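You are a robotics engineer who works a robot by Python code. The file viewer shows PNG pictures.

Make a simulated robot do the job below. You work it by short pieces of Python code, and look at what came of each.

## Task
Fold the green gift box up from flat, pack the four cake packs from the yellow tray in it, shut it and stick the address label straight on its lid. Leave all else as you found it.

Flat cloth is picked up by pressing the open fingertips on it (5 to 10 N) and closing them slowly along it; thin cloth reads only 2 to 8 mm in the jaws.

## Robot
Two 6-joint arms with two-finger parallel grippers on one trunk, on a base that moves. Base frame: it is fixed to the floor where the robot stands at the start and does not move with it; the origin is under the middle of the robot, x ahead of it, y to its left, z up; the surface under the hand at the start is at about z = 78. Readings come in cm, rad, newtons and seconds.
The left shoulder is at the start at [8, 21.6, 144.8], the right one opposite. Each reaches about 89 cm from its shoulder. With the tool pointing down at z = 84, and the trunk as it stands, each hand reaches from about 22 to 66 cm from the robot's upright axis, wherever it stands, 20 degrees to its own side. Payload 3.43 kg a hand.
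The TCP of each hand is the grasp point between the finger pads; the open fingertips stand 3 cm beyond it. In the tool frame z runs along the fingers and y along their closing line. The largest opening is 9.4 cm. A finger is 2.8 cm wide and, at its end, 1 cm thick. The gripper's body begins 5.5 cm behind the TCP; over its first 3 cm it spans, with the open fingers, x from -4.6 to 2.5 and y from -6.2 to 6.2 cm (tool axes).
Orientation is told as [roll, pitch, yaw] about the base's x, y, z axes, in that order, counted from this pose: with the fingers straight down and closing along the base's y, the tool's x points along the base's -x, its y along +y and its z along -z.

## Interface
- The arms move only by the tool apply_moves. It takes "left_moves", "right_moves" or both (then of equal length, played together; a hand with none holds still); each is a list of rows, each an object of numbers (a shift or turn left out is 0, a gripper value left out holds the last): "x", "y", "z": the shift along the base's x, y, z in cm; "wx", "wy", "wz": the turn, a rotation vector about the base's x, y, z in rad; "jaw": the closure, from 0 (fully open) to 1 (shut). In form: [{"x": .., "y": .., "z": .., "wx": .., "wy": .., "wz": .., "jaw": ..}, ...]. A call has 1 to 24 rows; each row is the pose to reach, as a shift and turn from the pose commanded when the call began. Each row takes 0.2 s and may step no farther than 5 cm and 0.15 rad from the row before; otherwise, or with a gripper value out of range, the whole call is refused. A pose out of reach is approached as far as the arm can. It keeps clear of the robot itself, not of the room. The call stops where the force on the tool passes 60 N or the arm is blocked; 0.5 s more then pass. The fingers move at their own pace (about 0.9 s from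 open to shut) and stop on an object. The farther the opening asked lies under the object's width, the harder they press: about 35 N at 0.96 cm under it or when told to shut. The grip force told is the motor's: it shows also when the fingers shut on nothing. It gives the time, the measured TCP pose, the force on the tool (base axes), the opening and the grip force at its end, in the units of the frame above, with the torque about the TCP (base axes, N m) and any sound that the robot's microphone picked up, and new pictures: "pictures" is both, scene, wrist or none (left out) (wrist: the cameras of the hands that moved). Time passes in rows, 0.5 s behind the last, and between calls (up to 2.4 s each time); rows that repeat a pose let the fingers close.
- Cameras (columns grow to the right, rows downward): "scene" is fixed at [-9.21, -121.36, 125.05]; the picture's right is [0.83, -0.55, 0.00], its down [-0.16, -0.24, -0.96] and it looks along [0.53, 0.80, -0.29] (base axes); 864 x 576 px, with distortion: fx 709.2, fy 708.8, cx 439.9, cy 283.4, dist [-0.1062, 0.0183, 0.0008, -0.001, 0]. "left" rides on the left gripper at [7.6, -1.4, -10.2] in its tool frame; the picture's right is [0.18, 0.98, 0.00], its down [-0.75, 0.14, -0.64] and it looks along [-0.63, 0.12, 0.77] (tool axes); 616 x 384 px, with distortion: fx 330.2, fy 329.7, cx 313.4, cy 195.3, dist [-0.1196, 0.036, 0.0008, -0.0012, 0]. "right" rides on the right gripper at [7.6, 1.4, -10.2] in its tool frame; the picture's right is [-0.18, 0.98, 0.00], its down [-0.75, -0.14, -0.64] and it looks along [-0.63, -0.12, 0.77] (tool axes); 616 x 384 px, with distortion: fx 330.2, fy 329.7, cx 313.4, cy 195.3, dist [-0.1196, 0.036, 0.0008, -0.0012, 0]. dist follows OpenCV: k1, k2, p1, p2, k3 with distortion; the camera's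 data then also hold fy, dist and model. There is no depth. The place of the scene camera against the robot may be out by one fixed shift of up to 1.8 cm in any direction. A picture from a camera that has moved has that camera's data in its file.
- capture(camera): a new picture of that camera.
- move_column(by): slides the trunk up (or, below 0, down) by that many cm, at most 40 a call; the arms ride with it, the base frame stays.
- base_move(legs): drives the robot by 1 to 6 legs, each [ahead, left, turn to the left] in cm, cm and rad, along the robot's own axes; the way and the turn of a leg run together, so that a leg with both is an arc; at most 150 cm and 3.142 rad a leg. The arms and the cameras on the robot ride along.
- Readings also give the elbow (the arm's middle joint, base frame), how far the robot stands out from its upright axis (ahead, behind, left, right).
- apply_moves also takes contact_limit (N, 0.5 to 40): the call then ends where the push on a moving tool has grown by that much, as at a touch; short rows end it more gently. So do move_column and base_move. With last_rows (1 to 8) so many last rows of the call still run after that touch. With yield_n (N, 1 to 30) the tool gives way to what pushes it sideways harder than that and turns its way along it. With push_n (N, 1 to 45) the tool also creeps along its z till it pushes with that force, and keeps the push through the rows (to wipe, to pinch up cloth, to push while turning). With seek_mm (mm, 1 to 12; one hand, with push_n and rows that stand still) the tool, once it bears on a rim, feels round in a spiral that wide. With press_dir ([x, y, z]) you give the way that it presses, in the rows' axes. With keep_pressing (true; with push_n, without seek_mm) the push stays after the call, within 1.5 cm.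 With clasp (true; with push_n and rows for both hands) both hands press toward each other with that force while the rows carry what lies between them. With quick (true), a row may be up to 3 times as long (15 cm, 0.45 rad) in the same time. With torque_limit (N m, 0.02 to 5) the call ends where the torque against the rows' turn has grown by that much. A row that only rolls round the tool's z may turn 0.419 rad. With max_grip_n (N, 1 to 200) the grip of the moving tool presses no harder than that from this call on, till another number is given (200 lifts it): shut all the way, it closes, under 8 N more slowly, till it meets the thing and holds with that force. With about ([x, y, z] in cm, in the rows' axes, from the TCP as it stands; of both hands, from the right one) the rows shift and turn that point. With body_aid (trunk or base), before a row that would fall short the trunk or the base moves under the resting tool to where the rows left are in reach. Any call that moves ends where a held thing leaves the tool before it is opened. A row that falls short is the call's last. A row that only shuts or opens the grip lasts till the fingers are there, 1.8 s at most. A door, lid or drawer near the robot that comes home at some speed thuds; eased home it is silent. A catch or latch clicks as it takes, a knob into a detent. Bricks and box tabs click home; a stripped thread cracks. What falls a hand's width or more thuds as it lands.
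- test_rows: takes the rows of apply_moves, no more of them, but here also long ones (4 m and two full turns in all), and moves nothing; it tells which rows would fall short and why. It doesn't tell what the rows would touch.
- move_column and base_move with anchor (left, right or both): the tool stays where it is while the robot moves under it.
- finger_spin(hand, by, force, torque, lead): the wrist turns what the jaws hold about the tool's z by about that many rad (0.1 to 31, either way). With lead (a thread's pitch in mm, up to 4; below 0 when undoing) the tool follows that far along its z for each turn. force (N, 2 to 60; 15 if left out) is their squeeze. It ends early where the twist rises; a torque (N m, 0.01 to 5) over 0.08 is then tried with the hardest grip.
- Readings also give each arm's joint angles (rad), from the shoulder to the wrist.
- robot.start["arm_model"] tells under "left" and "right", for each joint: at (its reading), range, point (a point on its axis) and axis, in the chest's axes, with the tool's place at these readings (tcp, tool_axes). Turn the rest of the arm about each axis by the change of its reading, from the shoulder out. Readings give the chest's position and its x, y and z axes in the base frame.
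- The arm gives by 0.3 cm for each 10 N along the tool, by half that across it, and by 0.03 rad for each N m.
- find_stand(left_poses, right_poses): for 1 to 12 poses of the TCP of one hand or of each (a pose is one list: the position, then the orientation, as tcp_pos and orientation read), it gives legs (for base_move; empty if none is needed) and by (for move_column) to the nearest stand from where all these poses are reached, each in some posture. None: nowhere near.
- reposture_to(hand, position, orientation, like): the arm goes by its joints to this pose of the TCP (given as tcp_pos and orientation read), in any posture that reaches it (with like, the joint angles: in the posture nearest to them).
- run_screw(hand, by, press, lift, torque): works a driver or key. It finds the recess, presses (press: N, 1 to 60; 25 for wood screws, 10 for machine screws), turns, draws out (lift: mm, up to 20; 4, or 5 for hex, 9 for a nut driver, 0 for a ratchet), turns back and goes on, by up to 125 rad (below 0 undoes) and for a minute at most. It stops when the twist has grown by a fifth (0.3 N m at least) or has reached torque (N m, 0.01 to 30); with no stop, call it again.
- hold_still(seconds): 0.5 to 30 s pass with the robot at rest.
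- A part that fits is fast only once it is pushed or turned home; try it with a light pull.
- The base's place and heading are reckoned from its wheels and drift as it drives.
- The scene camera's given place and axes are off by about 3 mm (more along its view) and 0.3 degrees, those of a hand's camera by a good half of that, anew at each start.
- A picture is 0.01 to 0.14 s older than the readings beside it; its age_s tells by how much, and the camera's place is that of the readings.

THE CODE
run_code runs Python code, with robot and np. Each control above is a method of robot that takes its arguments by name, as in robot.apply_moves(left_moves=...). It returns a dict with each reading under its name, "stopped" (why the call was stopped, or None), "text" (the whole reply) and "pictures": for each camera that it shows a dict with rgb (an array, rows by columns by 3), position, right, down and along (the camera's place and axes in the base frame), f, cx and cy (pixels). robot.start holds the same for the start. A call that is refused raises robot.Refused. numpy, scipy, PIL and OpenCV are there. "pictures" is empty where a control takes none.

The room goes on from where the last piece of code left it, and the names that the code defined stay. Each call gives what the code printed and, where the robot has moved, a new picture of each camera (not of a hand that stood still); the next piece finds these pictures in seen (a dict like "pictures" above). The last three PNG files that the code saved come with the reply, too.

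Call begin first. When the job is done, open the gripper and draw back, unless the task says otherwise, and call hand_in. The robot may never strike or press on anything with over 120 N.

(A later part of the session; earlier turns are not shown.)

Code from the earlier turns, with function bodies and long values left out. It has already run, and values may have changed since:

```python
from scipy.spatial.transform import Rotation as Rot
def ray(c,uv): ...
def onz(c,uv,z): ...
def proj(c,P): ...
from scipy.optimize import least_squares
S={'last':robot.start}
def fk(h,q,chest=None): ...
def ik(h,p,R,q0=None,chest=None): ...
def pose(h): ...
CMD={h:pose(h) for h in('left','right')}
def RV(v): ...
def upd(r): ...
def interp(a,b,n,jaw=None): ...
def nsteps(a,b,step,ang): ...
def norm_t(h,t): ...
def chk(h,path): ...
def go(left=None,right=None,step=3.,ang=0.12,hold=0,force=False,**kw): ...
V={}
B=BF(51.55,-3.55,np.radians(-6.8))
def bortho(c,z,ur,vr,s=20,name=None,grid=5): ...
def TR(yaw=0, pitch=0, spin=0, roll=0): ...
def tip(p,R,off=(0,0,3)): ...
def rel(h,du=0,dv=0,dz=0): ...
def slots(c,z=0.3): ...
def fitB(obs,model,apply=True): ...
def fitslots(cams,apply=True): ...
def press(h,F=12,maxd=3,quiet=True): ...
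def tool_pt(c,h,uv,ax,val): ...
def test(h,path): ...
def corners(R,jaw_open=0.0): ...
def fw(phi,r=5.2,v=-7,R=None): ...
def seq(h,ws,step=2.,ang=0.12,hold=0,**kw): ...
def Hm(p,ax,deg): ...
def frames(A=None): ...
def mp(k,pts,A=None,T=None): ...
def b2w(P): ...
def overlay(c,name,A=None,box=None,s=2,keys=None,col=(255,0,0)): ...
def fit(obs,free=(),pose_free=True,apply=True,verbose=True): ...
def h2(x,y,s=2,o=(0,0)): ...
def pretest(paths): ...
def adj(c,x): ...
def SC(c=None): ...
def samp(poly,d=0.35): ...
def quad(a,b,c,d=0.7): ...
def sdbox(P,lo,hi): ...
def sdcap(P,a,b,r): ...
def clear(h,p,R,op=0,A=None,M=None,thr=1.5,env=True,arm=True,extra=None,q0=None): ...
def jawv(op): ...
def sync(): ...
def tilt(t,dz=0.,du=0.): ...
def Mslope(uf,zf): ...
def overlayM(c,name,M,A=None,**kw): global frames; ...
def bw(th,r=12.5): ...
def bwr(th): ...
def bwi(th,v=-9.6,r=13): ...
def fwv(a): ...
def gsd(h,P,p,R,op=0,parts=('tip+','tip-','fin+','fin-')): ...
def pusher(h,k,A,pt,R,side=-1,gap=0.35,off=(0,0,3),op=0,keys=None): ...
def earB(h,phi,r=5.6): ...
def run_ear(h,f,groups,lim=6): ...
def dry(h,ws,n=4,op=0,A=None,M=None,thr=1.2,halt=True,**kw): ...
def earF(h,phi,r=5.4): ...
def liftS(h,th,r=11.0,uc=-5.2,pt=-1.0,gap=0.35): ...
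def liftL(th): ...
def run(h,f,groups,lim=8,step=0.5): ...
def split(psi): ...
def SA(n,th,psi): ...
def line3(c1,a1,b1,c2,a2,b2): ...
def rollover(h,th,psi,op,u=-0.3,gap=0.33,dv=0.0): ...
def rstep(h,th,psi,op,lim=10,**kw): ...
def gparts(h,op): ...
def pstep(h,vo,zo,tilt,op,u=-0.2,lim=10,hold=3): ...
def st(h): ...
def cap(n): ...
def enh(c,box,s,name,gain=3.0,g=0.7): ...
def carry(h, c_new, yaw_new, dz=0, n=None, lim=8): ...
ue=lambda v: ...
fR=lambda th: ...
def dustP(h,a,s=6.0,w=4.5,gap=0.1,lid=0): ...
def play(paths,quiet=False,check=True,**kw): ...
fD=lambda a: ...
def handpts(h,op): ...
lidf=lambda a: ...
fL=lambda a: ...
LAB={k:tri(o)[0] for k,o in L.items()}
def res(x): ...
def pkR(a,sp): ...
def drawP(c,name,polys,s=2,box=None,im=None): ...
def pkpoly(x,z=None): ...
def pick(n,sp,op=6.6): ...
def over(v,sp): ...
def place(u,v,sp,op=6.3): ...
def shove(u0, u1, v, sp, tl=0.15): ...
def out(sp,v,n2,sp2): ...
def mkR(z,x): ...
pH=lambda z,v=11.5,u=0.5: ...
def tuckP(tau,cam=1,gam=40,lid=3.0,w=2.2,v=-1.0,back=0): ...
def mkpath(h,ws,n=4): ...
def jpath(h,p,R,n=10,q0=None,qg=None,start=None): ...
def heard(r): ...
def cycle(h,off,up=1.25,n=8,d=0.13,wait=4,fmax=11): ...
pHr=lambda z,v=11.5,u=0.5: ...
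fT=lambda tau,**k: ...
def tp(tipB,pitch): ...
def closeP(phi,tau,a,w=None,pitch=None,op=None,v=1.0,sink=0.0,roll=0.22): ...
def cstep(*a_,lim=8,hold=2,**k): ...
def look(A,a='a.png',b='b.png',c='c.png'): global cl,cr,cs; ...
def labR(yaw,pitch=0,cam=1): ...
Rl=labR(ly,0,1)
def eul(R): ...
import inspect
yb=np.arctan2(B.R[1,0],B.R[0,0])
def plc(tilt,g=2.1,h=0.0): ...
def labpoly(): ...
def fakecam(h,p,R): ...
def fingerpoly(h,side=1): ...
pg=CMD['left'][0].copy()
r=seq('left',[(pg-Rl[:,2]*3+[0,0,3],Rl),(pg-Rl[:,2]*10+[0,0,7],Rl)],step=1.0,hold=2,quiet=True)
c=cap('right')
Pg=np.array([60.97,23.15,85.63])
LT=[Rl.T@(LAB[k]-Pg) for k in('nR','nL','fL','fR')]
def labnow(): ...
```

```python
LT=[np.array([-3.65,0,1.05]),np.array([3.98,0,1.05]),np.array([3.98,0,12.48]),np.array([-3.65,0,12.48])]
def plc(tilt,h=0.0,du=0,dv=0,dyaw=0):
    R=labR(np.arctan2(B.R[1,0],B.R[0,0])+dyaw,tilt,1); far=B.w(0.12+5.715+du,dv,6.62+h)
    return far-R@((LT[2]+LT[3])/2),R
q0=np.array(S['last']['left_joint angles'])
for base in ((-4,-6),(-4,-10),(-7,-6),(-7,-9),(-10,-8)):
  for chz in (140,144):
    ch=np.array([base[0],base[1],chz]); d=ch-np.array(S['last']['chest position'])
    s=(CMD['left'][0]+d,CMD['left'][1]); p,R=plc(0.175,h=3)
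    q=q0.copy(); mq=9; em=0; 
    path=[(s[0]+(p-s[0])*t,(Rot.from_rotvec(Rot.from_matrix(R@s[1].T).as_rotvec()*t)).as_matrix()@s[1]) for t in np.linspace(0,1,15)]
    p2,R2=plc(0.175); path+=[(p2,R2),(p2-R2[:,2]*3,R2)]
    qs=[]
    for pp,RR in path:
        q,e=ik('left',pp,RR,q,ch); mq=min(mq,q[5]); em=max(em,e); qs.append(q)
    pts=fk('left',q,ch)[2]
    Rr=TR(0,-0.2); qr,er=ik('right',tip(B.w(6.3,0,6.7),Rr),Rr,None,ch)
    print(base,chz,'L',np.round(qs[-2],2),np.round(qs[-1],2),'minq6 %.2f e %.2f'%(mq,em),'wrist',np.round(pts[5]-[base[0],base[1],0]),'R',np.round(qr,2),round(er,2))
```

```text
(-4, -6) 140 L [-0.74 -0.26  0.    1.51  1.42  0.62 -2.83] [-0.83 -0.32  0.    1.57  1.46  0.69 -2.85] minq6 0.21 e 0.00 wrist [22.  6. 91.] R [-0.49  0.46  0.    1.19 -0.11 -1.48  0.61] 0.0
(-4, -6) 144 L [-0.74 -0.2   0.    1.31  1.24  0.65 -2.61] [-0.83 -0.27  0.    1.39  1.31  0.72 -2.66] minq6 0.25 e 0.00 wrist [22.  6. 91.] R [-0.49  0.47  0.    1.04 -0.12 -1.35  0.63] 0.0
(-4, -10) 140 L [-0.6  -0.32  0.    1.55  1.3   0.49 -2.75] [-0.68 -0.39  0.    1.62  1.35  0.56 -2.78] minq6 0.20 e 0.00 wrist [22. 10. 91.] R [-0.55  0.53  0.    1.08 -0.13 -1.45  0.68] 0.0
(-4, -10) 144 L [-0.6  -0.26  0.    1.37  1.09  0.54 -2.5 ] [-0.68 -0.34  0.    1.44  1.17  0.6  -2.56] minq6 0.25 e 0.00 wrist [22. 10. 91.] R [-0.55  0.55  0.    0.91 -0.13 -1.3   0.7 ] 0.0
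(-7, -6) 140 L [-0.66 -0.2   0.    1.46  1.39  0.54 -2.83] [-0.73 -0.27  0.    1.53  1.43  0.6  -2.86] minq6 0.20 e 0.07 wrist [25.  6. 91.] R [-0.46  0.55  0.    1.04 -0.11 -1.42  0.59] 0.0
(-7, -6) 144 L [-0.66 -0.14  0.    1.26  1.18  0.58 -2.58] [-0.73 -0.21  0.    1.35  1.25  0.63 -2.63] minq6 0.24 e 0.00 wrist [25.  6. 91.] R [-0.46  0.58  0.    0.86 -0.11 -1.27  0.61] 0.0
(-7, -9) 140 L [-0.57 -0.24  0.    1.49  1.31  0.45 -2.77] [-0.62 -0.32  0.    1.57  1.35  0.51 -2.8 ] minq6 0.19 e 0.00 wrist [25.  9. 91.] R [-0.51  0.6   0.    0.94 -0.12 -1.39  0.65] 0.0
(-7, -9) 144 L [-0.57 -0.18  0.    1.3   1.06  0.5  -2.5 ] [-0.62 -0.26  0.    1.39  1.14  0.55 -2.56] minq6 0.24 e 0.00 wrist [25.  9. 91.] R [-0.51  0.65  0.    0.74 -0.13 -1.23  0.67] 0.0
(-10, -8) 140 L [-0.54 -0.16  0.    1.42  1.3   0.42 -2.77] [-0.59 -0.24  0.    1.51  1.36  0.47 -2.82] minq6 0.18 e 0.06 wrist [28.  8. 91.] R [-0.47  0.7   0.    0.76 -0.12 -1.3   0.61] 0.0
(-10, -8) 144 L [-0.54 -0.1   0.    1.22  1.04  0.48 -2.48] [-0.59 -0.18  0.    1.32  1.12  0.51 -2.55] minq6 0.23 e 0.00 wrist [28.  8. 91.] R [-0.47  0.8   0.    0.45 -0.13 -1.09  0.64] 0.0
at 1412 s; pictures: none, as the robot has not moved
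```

```python
r=robot.move_column(by=3.5); print(r['stopped'])
r=robot.base_move(legs=[[-9,-9,0]]); print(r['stopped'],r['robot x, y, heading'])
upd(robot.hold_still(seconds=0.7)); sync(); st('left'); st('right'); print(S['last']['chest position'],S['last']['left_tcp_pos'],S['last']['right_tcp_pos'])
```

```text
None
None [-6.55, -8.71, -0.007]
op 0.01 g 31.9 F [ 0.09  0.05 -0.19] M [ 0.01 -0.02  0.  ] hold [0.01 0.18 0.1 ] out [-4.79 17.71 18.01] 
op 9.32 g 0.1 F [0.01 0.18 0.1 ] M [-0.02  0.03 -0.01] hold [ 0.09  0.05 -0.19] out [ 9.04  8.58 25.38] 
[-6.97, -8.91, 143.2] [42.05, 15.01, 96.12] [53.07, 5.13, 106.42]
at 1416 s; pictures: scene, right, left
```

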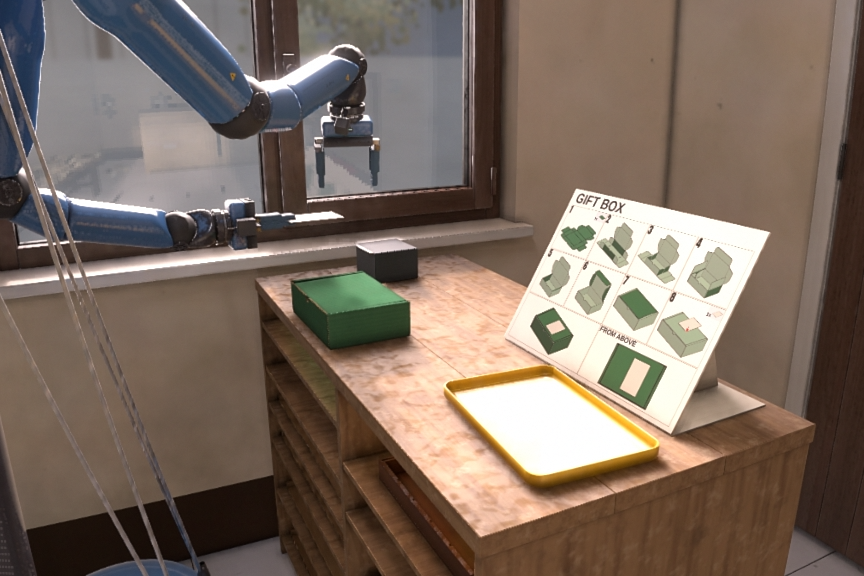

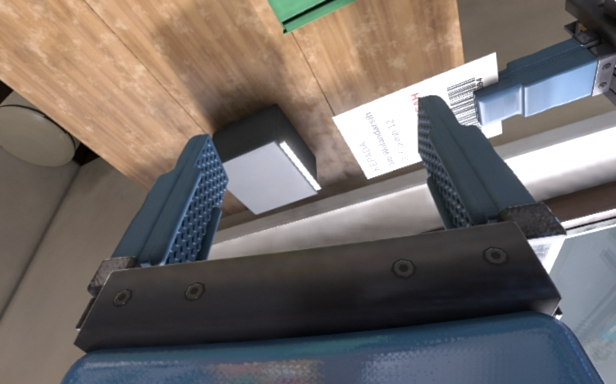

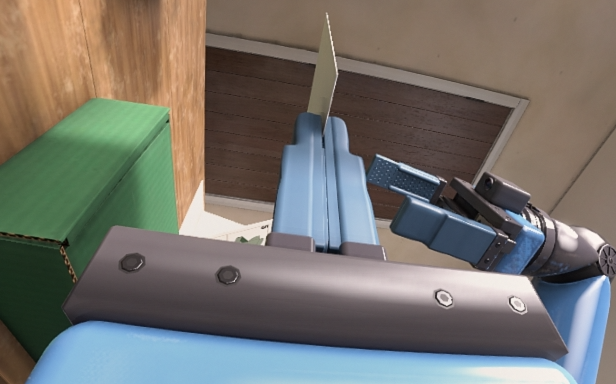

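```python
def lidpoly(z=6.65): return [B.w(u,v,z) for u,v in((-7.75,-11.95),(-7.75,11.95),(7.75,11.95),(7.75,-11.95))]
for (u,v,z),yw,pt in (((0,-9,24),1.45,0),((0,-9,24),1.57,0.1),((1,-8,24),1.57,0.1),((2,-9,22),1.57,0.1),((1,-7,26),1.57,0.15),((-2,0,26),0,0),((-2,0,24),0,0.1)):
    R=TR(yw,pt); p=B.w(u,v,z)
    q,e=ik('right',p,R); c=fakecam('right',p,R)
    print((u,v,z),yw,pt,np.round(q,2),round(e,2),np.round(proj(c,np.array(lidpoly()))).tolist())
```

```text
(0, -9, 24) 1.45 0 [-0.38  0.44  0.    1.59  0.   -2.01 -0.95] 0.37 [[402.0, -18.0], [432.0, 211.0], [304.0, 239.0], [211.0, 46.0]]
(0, -9, 24) 1.57 0.1 [-0.42  0.45  0.    1.54 -0.1  -2.01 -1.07] 1.03 [[408.0, 18.0], [415.0, 243.0], [285.0, 260.0], [218.0, 54.0]]
(1, -8, 24) 1.57 0.1 [-0.42  0.5   0.    1.48 -0.1  -2.01 -1.06] 0.51 [[420.0, 2.0], [423.0, 236.0], [291.0, 253.0], [226.0, 39.0]]
(2, -9, 22) 1.57 0.1 [-0.4   0.5   0.    1.42 -0.09 -1.97 -1.08] 0.0 [[442.0, 16.0], [437.0, 253.0], [300.0, 270.0], [236.0, 54.0]]
(1, -7, 26) 1.57 0.15 [-0.46  0.53  0.    1.46 -0.15 -2.01 -1.06] 1.82 [[413.0, -0.0], [421.0, 230.0], [291.0, 247.0], [232.0, 35.0]]
(-2, 0, 26) 0 0 [-0.55  0.55  0.    1.47  0.   -2.01  0.67] 0.22 [[157.0, 5.0], [456.0, -59.0], [448.0, 123.0], [221.0, 158.0]]
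(-2, 0, 24) 0 0.1 [-0.53  0.58  0.    1.35  0.07 -2.01  0.68] 0.0 [[159.0, 31.0], [462.0, -31.0], [456.0, 153.0], [220.0, 188.0]]
at 1416 s; pictures: none, as the robot has not moved
```

```python
best=None
for u in (-5,-6):
  for yw in (0.1,0.2):
    for pt in (0,0.05):
        R=TR(yw,pt); p=B.w(u,0,24); q,e=ik('right',p,R); c=fakecam('right',p,R)
        print(u,yw,pt,np.round(q,2),round(e,2),np.round(proj(c,np.array(lidpoly()))).tolist())
```

```text
-5 0.1 0 [-0.59  0.47  0.    1.54  0.   -2.01  0.61] 0.0 [[161.0, 32.0], [466.0, 5.0], [438.0, 169.0], [212.0, 184.0]]
-5 0.1 0.05 [-0.57  0.48  0.    1.5   0.03 -2.01  0.61] 0.56 [[166.0, 42.0], [465.0, 17.0], [440.0, 179.0], [213.0, 194.0]]
-5 0.2 0 [-0.59  0.47  0.    1.54  0.   -2.01  0.51] 0.0 [[160.0, 16.0], [466.0, 21.0], [424.0, 178.0], [197.0, 175.0]]
-5 0.2 0.05 [-0.58  0.48  0.    1.5   0.03 -2.01  0.51] 0.59 [[166.0, 26.0], [465.0, 33.0], [426.0, 189.0], [199.0, 185.0]]
-6 0.1 0 [-0.6   0.44  0.    1.57  0.   -2.01  0.62] 0.27 [[165.0, 44.0], [463.0, 19.0], [437.0, 176.0], [214.0, 191.0]]
-6 0.1 0.05 [-0.59  0.46  0.    1.54  0.03 -2.01  0.63] 0.84 [[170.0, 54.0], [463.0, 30.0], [439.0, 187.0], [216.0, 201.0]]
-6 0.2 0 [-0.6   0.44  0.    1.57  0.   -2.01  0.52] 0.27 [[163.0, 29.0], [462.0, 34.0], [422.0, 186.0], [199.0, 183.0]]
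-6 0.2 0.05 [-0.59  0.46  0.    1.54  0.03 -2.01  0.53] 0.88 [[168.0, 39.0], [462.0, 45.0], [424.0, 196.0], [201.0, 192.0]]
at 1416 s; pictures: none, as the robot has not moved
```

```python
Rv=TR(0.15,-0.02); pv=B.w(-5,0,24)
r=seq('right',[(B.w(2,0,26),TR(0.6,-0.15)),(pv,Rv)],step=3,hold=3,quiet=True); st('right'); print(r['stopped'])
c=cap('right'); V['lid1']=c
bortho(c,6.62,(-10,10),(-14,14),s=40,name='a.png',grid=2)
```

```text
op 9.32 g 0.1 F [-0.06  0.26 -0.03] M [-0.01 -0.02  0.01] hold [0.05 0.05 0.12] out [-4.38 -4.67 21.08] 
None
at 1420 s; pictures: scene, right, a.png
```

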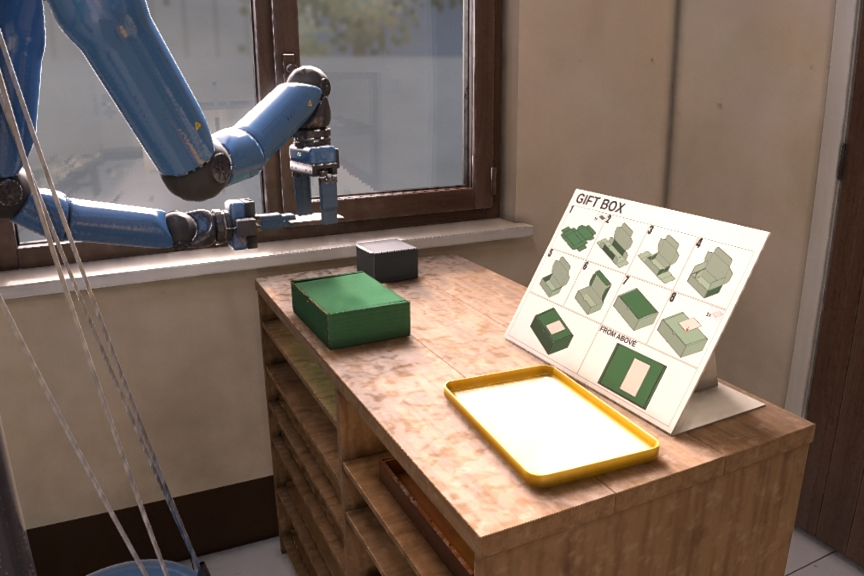

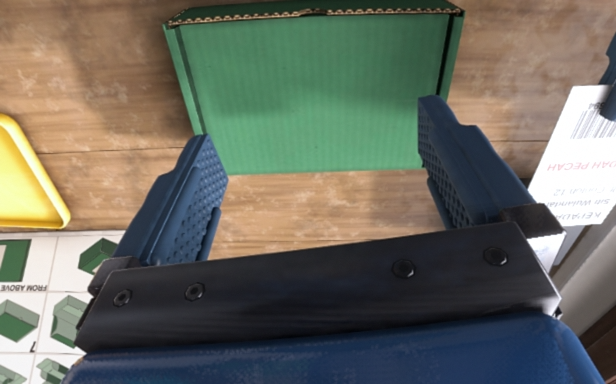

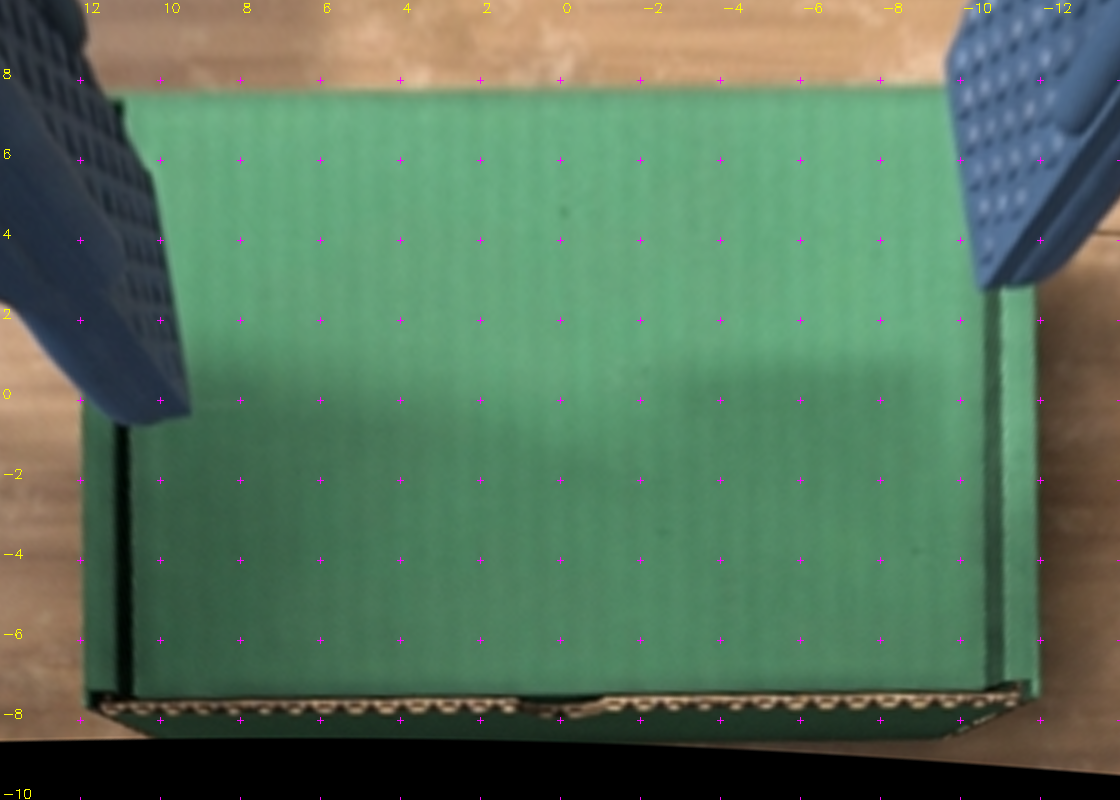

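```python
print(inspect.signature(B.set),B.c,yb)
cn=B.w(0.07,0.04,0)
B.c=np.array([cn[0],cn[1],B.c[2]]); B.R=RV([0,0,0.012])@B.R
if hasattr(B,'yaw'): B.yaw+=0.012
print(B.__dict__)
bortho(c,6.62,(-10,10),(-14,14),s=40,name='a.png',grid=2)
p,R=plc(0.175,h=3)
pl=CMD['left'][0]; pm=B.w(B.b(p)[0],15,B.b(p)[2]+1)
print(B.b(p),B.b(pl))
path=mkpath('left',[(pm,R),(p,R)]) if False else None
cur=CMD['left']; path=[]
for w in [(pm,R),(p,R)]:
    w=norm_t('left',w); path+=interp(cur,w,nsteps(cur,w,1.5,0.12),w[2]); cur=w
print(len(path)); e,qs=chk('left',path); print(e); print(np.round(qs,2))
print(test('left',path))
```

```text
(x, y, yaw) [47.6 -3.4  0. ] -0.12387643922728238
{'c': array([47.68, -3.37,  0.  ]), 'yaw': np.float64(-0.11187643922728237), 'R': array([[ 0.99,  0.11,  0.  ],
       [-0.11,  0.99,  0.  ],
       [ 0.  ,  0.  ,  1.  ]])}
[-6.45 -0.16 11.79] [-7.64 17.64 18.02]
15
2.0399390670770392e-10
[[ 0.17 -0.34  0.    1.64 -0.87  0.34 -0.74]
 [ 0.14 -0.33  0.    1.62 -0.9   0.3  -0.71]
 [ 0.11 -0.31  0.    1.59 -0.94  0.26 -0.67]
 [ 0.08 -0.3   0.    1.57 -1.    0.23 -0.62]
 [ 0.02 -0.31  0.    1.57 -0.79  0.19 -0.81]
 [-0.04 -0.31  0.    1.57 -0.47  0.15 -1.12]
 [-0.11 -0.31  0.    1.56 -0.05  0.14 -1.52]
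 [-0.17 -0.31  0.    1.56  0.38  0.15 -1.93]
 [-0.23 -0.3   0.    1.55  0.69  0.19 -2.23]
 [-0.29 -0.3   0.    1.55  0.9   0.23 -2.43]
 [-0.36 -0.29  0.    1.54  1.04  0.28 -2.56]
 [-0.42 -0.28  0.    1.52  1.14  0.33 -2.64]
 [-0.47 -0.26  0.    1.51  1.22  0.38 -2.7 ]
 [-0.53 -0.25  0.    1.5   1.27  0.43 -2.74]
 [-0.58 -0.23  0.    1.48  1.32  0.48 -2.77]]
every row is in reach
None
at 1420 s; pictures: scene, a.png
```

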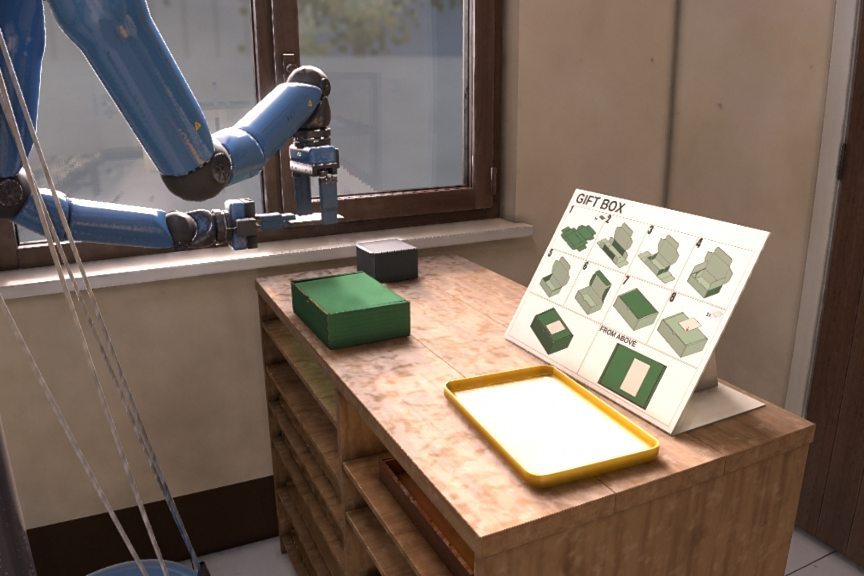

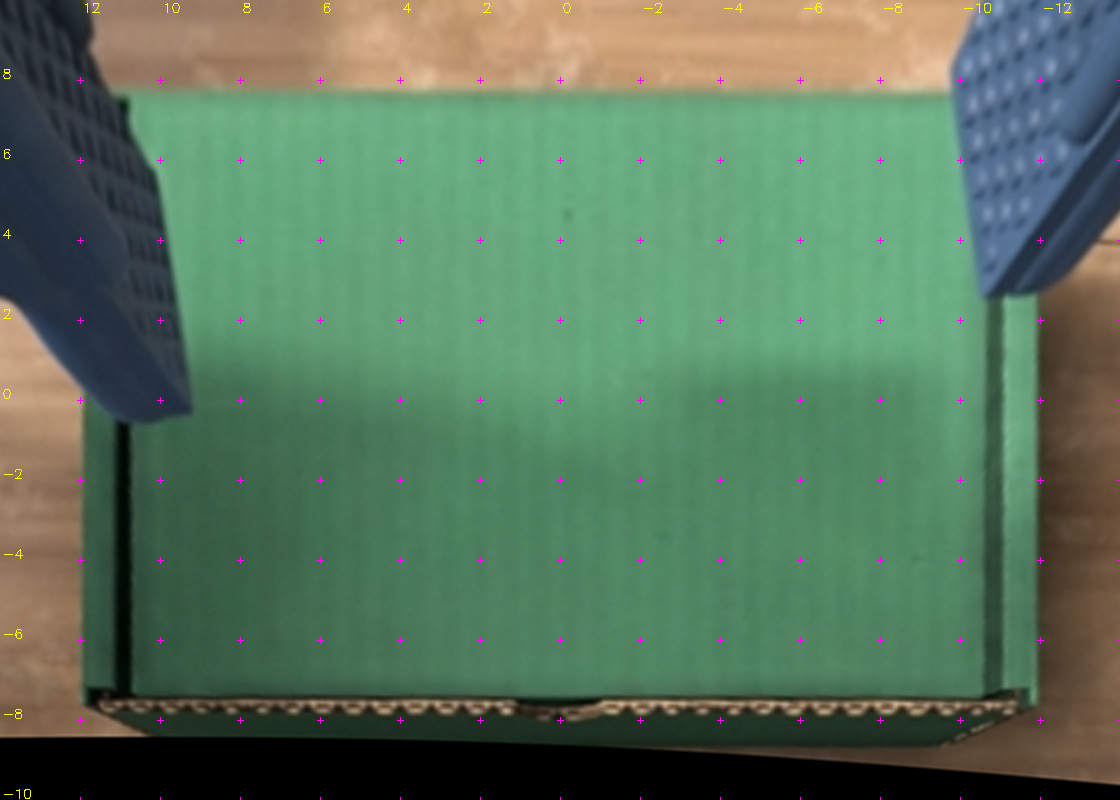

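```python
print(S['last']['right_elbow'])
R1=labR(B.yaw,0.05,1); ub,vb,zb=B.b(p)
r=seq('left',[(B.w(ub,15,zb+0.5),R1),(B.w(ub,vb,zb),R1),(p,R)],step=0.8,ang=0.04,hold=3,quiet=True); st('left'); print(r['stopped'],r['left_joint angles'],r['left_tcp_pos'],p)
c=cap('right'); V['lid2']=c; V['lid2l']=cap('left')
drawP(c,'a.png',[labnow(),lidpoly()],s=4,box=(150,0,480,200))
print([np.round(B.b(x),2) for x in labnow()])
```

```text
[17.02, -20.01, 112.2]
op 0.01 g 32.7 F [ 0.09 -0.22  0.2 ] M [-0.02  0.01  0.06] hold [-0.2   0.23  0.11] out [-3.5  -0.07 11.29] 
None [-0.574, -0.234, 0.0, 1.477, 1.299, 0.471, -2.752] [41.25, -2.71, 89.9] [41.24 -2.82 89.89]
[array([-5.43, -3.71, 11.62]), array([-5.42,  3.92, 11.62]), array([5.84, 3.89, 9.66]), array([ 5.83, -3.74,  9.67])]
at 1427 s; pictures: scene, left, a.png
```

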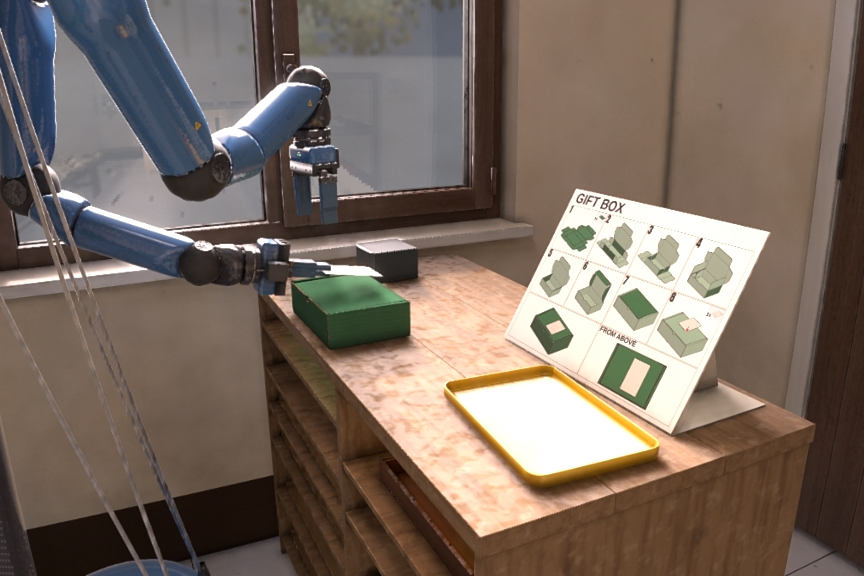

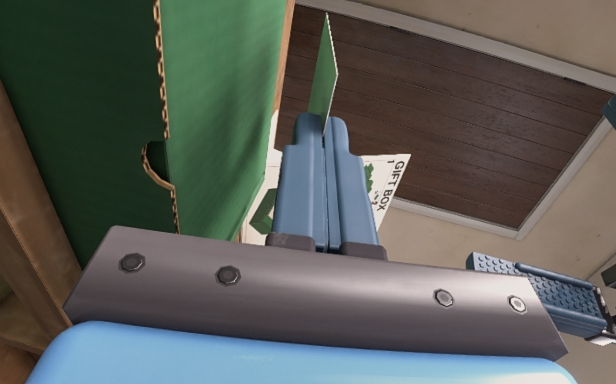

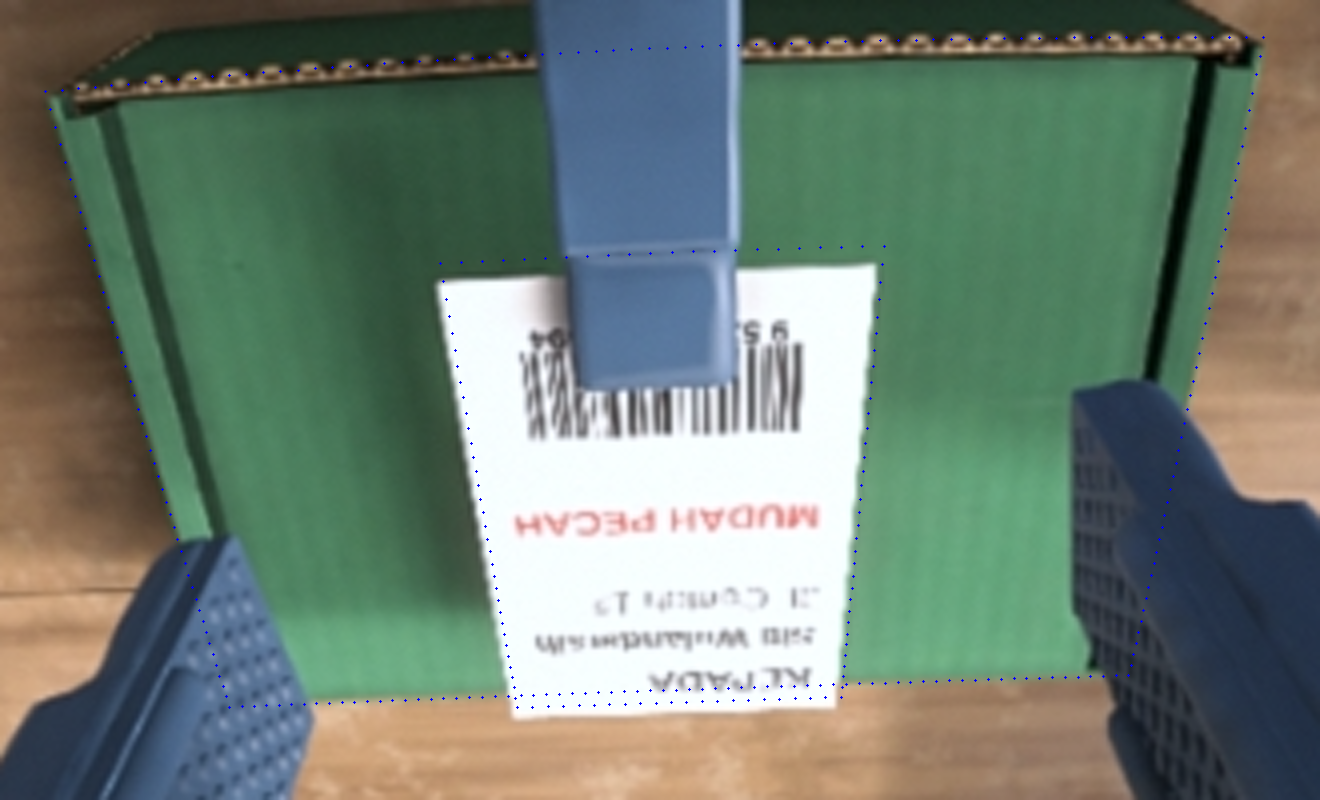

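```python
from scipy.ndimage import map_coordinates
def edgefit(c,a,b,skip=(),w=4,n=40,chan=2,sign=None):
    # a,b pixel ends; returns undistorted-ray plane normal and pts
    im=c['rgb'][...,chan].astype(float); a=np.array(a,float); b=np.array(b,float)
    t=(b-a)/np.linalg.norm(b-a); nr=np.array([-t[1],t[0]]); out=[]
    for s in np.linspace(0.06,0.94,n):
        if any(l<s<h_ for l,h_ in skip): continue
        ks=np.arange(-w,w+0.01,0.25); P=a+(b-a)*s+ks[:,None]*nr
        v=map_coordinates(im,[P[:,1],P[:,0]],order=1); lo,hi=v[:3].mean(),v[-3:].mean()
        if abs(hi-lo)<25: continue
        f=(v-lo)/(hi-lo); i=np.where((f[:-1]<0.5)&(f[1:]>=0.5))[0]
        if not len(i): continue
        i=i[np.argmin(abs(ks[i]))]; k=ks[i]+0.25*(0.5-f[i])/(f[i+1]-f[i]); out.append(a+(b-a)*s+k*nr)
    return np.array(out)
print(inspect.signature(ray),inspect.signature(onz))
def labmeas(c,px,skips={0:[(0.22,0.76)]}):
    N=[]
    for i in range(4):
        pts=edgefit(c,px[i],px[(i+1)%4],skips.get(i,()),chan=0)
        D=np.array([ray(c,*q) if len(inspect.signature(ray).parameters)==3 else ray(c,q) for q in pts])
        D=D.reshape(len(pts),-1)[:,-3:]; D/=np.linalg.norm(D,axis=1)[:,None]
        n=np.linalg.svd(D)[2][-1]; res=D@n; k=abs(res)<max(2.5*np.median(abs(res)),3e-4); n=np.linalg.svd(D[k])[2][-1]; N.append(n)
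    C=[]
    for i in range(4):
        d=np.cross(N[i-1],N[i]); d/=np.linalg.norm(d); d*=np.sign(d@np.array(c['along'])); C.append(d)
    return np.array(C)
def labpose(c,C,L=11.43,W=7.62,tilt=None):
    def pts(x):
        R=B.R@RV([0,0,x[3]])@RV([0,x[4],0])@RV([x[5],0,0]); o=B.w(*x[:3])
        return np.array([o+R@np.array(q) for q in((-L,-W/2,0),(-L,W/2,0),(0,W/2,0),(0,-W/2,0))])
    def f(x):
        d=pts(x)-c['position']; d/=np.linalg.norm(d,axis=1)[:,None]
        return np.r_[(d-C).ravel()*330,([] if tilt is None else [(x[4]-tilt)*100,x[5]*100])]
    r=least_squares(f,[5.8,0,8,0,0.17,0]); return r.x,np.abs(r.fun).max()
px=(np.array([(436,282),(876,263),(836,707),(512,718)])+0.5)/4-0.5+[150,0]
C=labmeas(V['lid2'],px); x,e=labpose(V['lid2'],C); print(np.round(x,3).tolist(),e); x,e=labpose(V['lid2'],C,tilt=0.172); print(np.round(x,3).tolist(),e)
p,R=plc(0.175,h=1.0,du=-0.1)
r=go(left=(p,R),step=0.3,hold=3,quiet=True); st('left')
c=cap('right'); V['lid3']=c; V['lid3l']=cap('left')
drawP(c,'a.png',[labnow(),lidpoly()],s=4,box=(150,0,480,200))
drawP(V['lid3l'],'b.png',[labnow(),lidpoly(6.62)],s=4,box=(130,0,400,260))
print([np.round(B.b(x),2) for x in labnow()])
C=labmeas(c,proj(c,np.array(labnow()))+(px-proj(V['lid2'],np.array([B.w(*q) for q in([-5.43,-3.71,11.62],[-5.42,3.92,11.62],[5.84,3.89,9.66],[5.83,-3.74,9.67])]))))
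x,e=labpose(c,C); print(np.round(x,3).tolist(),e); x,e=labpose(c,C,tilt=0.172); print(np.round(x,3).tolist(),e)
```

```text
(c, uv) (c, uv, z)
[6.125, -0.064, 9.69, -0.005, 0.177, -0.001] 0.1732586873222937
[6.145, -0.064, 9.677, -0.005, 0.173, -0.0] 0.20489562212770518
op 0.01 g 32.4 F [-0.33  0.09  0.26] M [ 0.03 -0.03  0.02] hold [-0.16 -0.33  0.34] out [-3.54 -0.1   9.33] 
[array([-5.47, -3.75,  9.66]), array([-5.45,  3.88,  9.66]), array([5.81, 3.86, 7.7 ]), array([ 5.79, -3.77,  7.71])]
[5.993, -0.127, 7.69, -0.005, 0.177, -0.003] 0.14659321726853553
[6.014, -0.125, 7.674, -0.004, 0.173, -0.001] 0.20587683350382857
at 1429 s; pictures: scene, left, a.png, b.png
```

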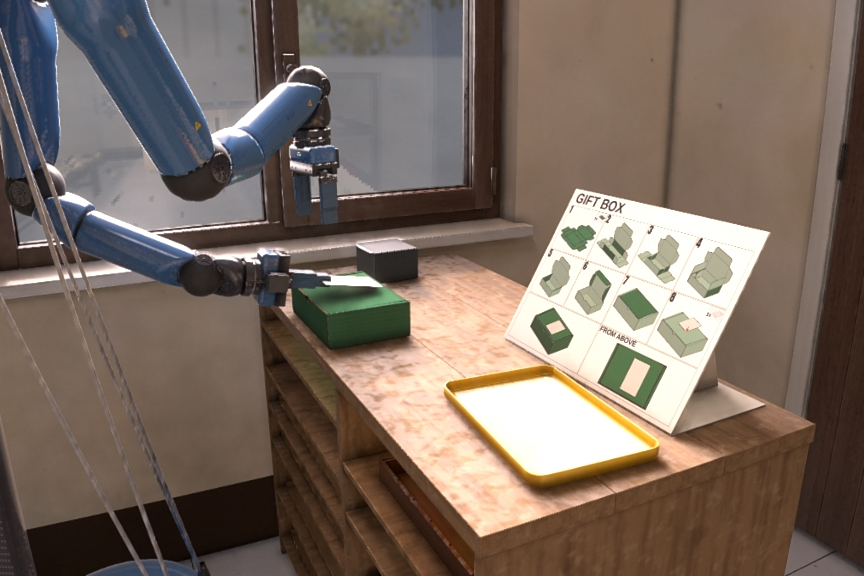

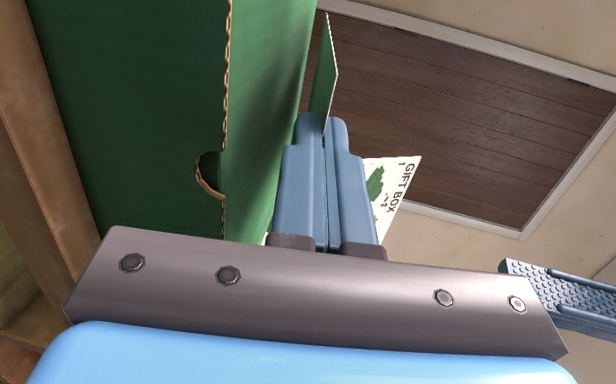

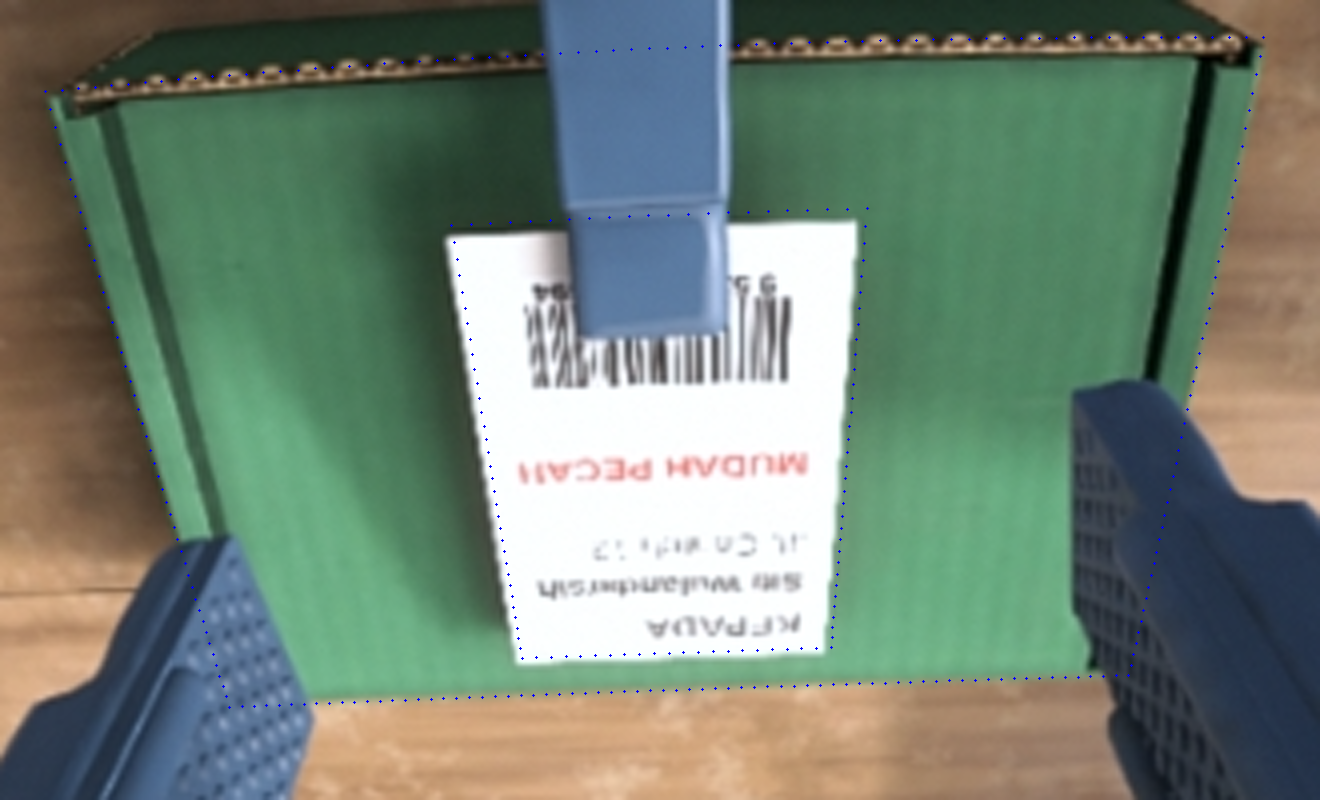

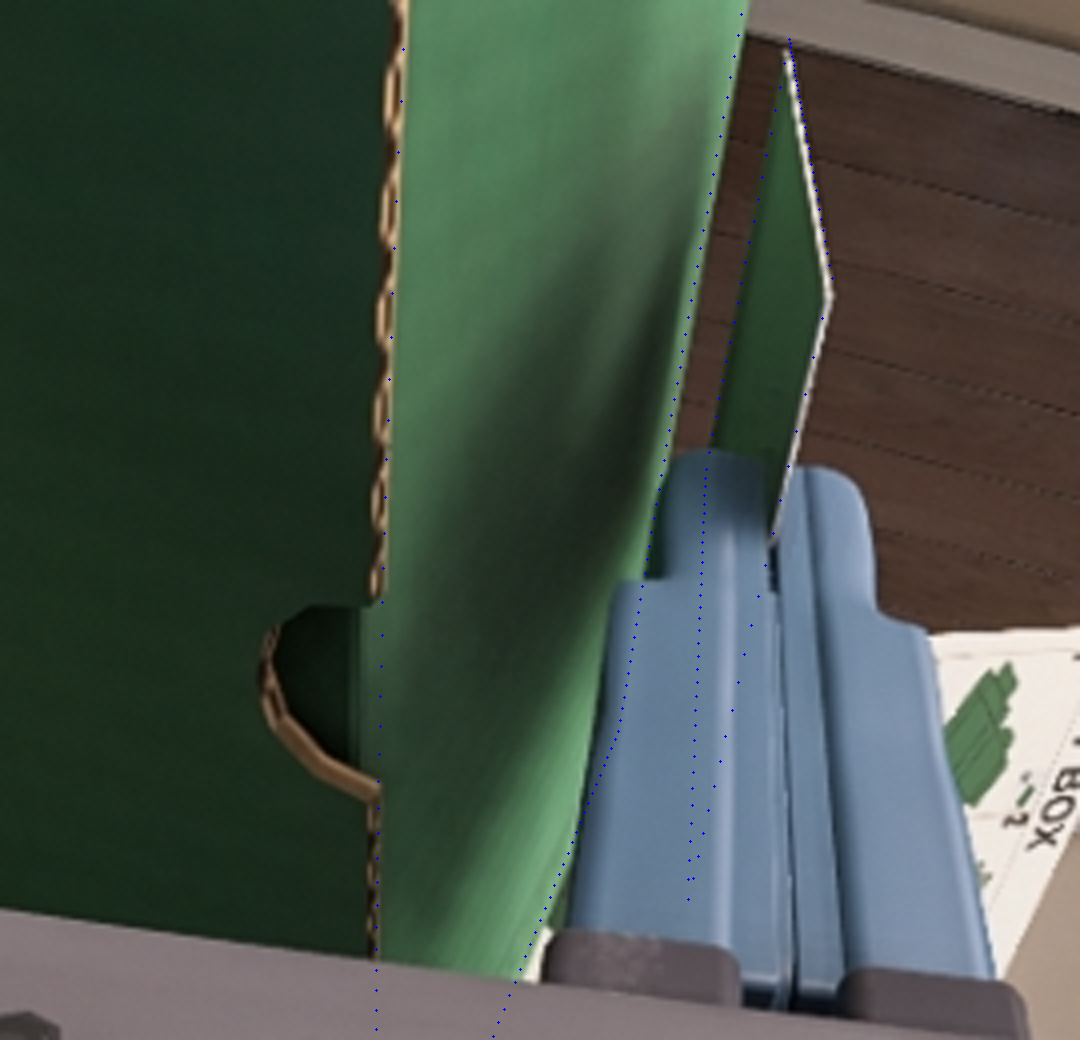

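```python
off=(px-proj(V['lid2'],np.array([B.w(*q) for q in([-5.43,-3.71,11.62],[-5.42,3.92,11.62],[5.84,3.89,9.66],[5.83,-3.74,9.67])])))
p,R=plc(0.175,h=0.25,du=-0.25,dv=0.13,dyaw=0.004)
r=go(left=(p,R),step=0.15,hold=3,quiet=True); st('left')
c=cap('right'); V['lid4']=c; V['lid4l']=cap('left')
drawP(V['lid4l'],'b.png',[],s=4,box=(130,0,400,260))
print([np.round(B.b(x),2) for x in labnow()])
C=labmeas(c,proj(c,np.array(labnow()))+off)
x,e=labpose(c,C); print(np.round(x,3).tolist(),e); x,e=labpose(c,C,tilt=0.175); print(np.round(x,3).tolist(),e)
```

```text
op 0.01 g 32.3 F [-0.12  0.42  0.04] M [0.01 0.02 0.01] hold [0.27 0.21 0.06] out [-3.72 -0.04  8.57] 
[array([-5.65, -3.68,  8.9 ]), array([-5.63,  3.95,  8.9 ]), array([5.63, 3.92, 6.94]), array([ 5.61, -3.71,  6.95])]
[5.85, 0.004, 6.991, -0.004, 0.174, -0.004] 0.13724386375876807
[5.848, 0.007, 6.993, -0.003, 0.175, -0.001] 0.18403516746188398
at 1431 s; pictures: scene, left, b.png
```

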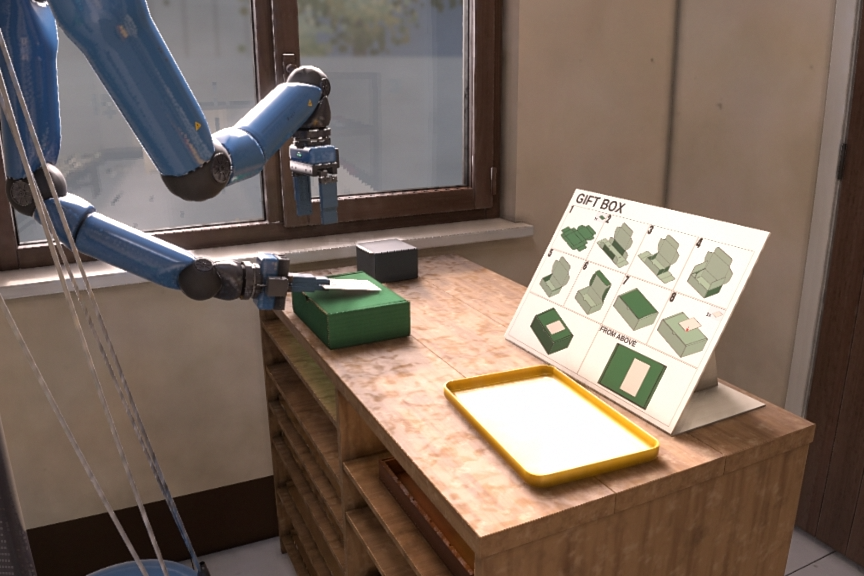

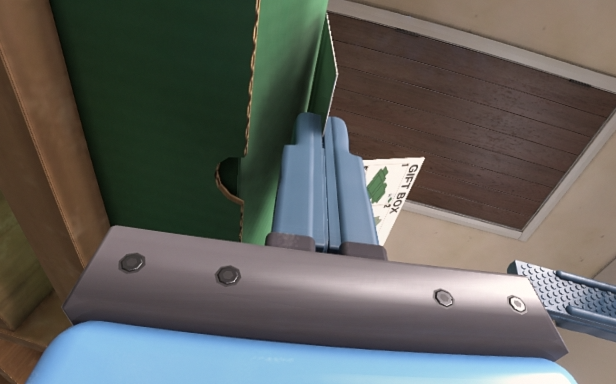

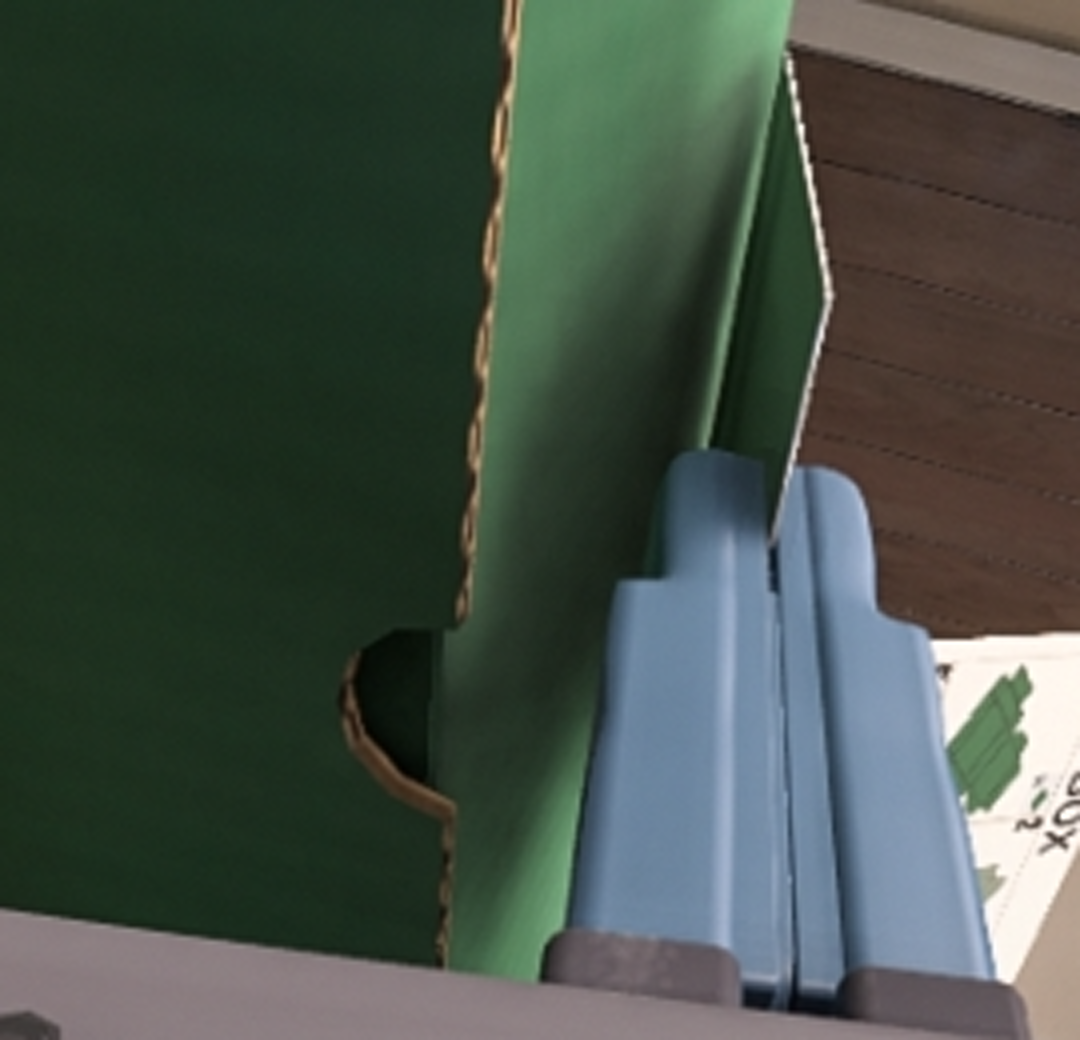

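```python
Rp=TR(0,-0.2); OFFP=(1.2,0,3)
def rp(u,v,z): return tip(B.w(u,v,z),Rp,OFFP)
print(ik('right',rp(5.1,0,6.5),Rp))
r=seq('right',[(rp(4,0,19),Rp,jawv(4.0)),(rp(5.1,0,9),Rp,jawv(4.0))],step=1.5,hold=3,quiet=True); st('right'); st('left'); print(r['stopped'])
c=cap('right'); V['lid5']=c; V['lid5l']=cap('left')
drawP(c,'a.png',[],s=3,box=(130,0,520,260))
```

```text
(array([-0.51,  0.63,  0.  ,  0.79, -0.12, -1.26,  0.65]), np.float64(2.784851985020834e-11))
op 4.02 g 0.0 F [-0.1   0.18 -0.07] M [-0.01 -0.    0.  ] hold [-0.01 -0.13  0.16] out [ 6.03 -2.09  9.44] 
op 0.01 g 32.6 F [-0.01 -0.13  0.16] M [ 0.   -0.01  0.01] hold [-0.1   0.18 -0.07] out [-3.73 -0.04  8.58] 
None
at 1435 s; pictures: scene, right, a.png
```

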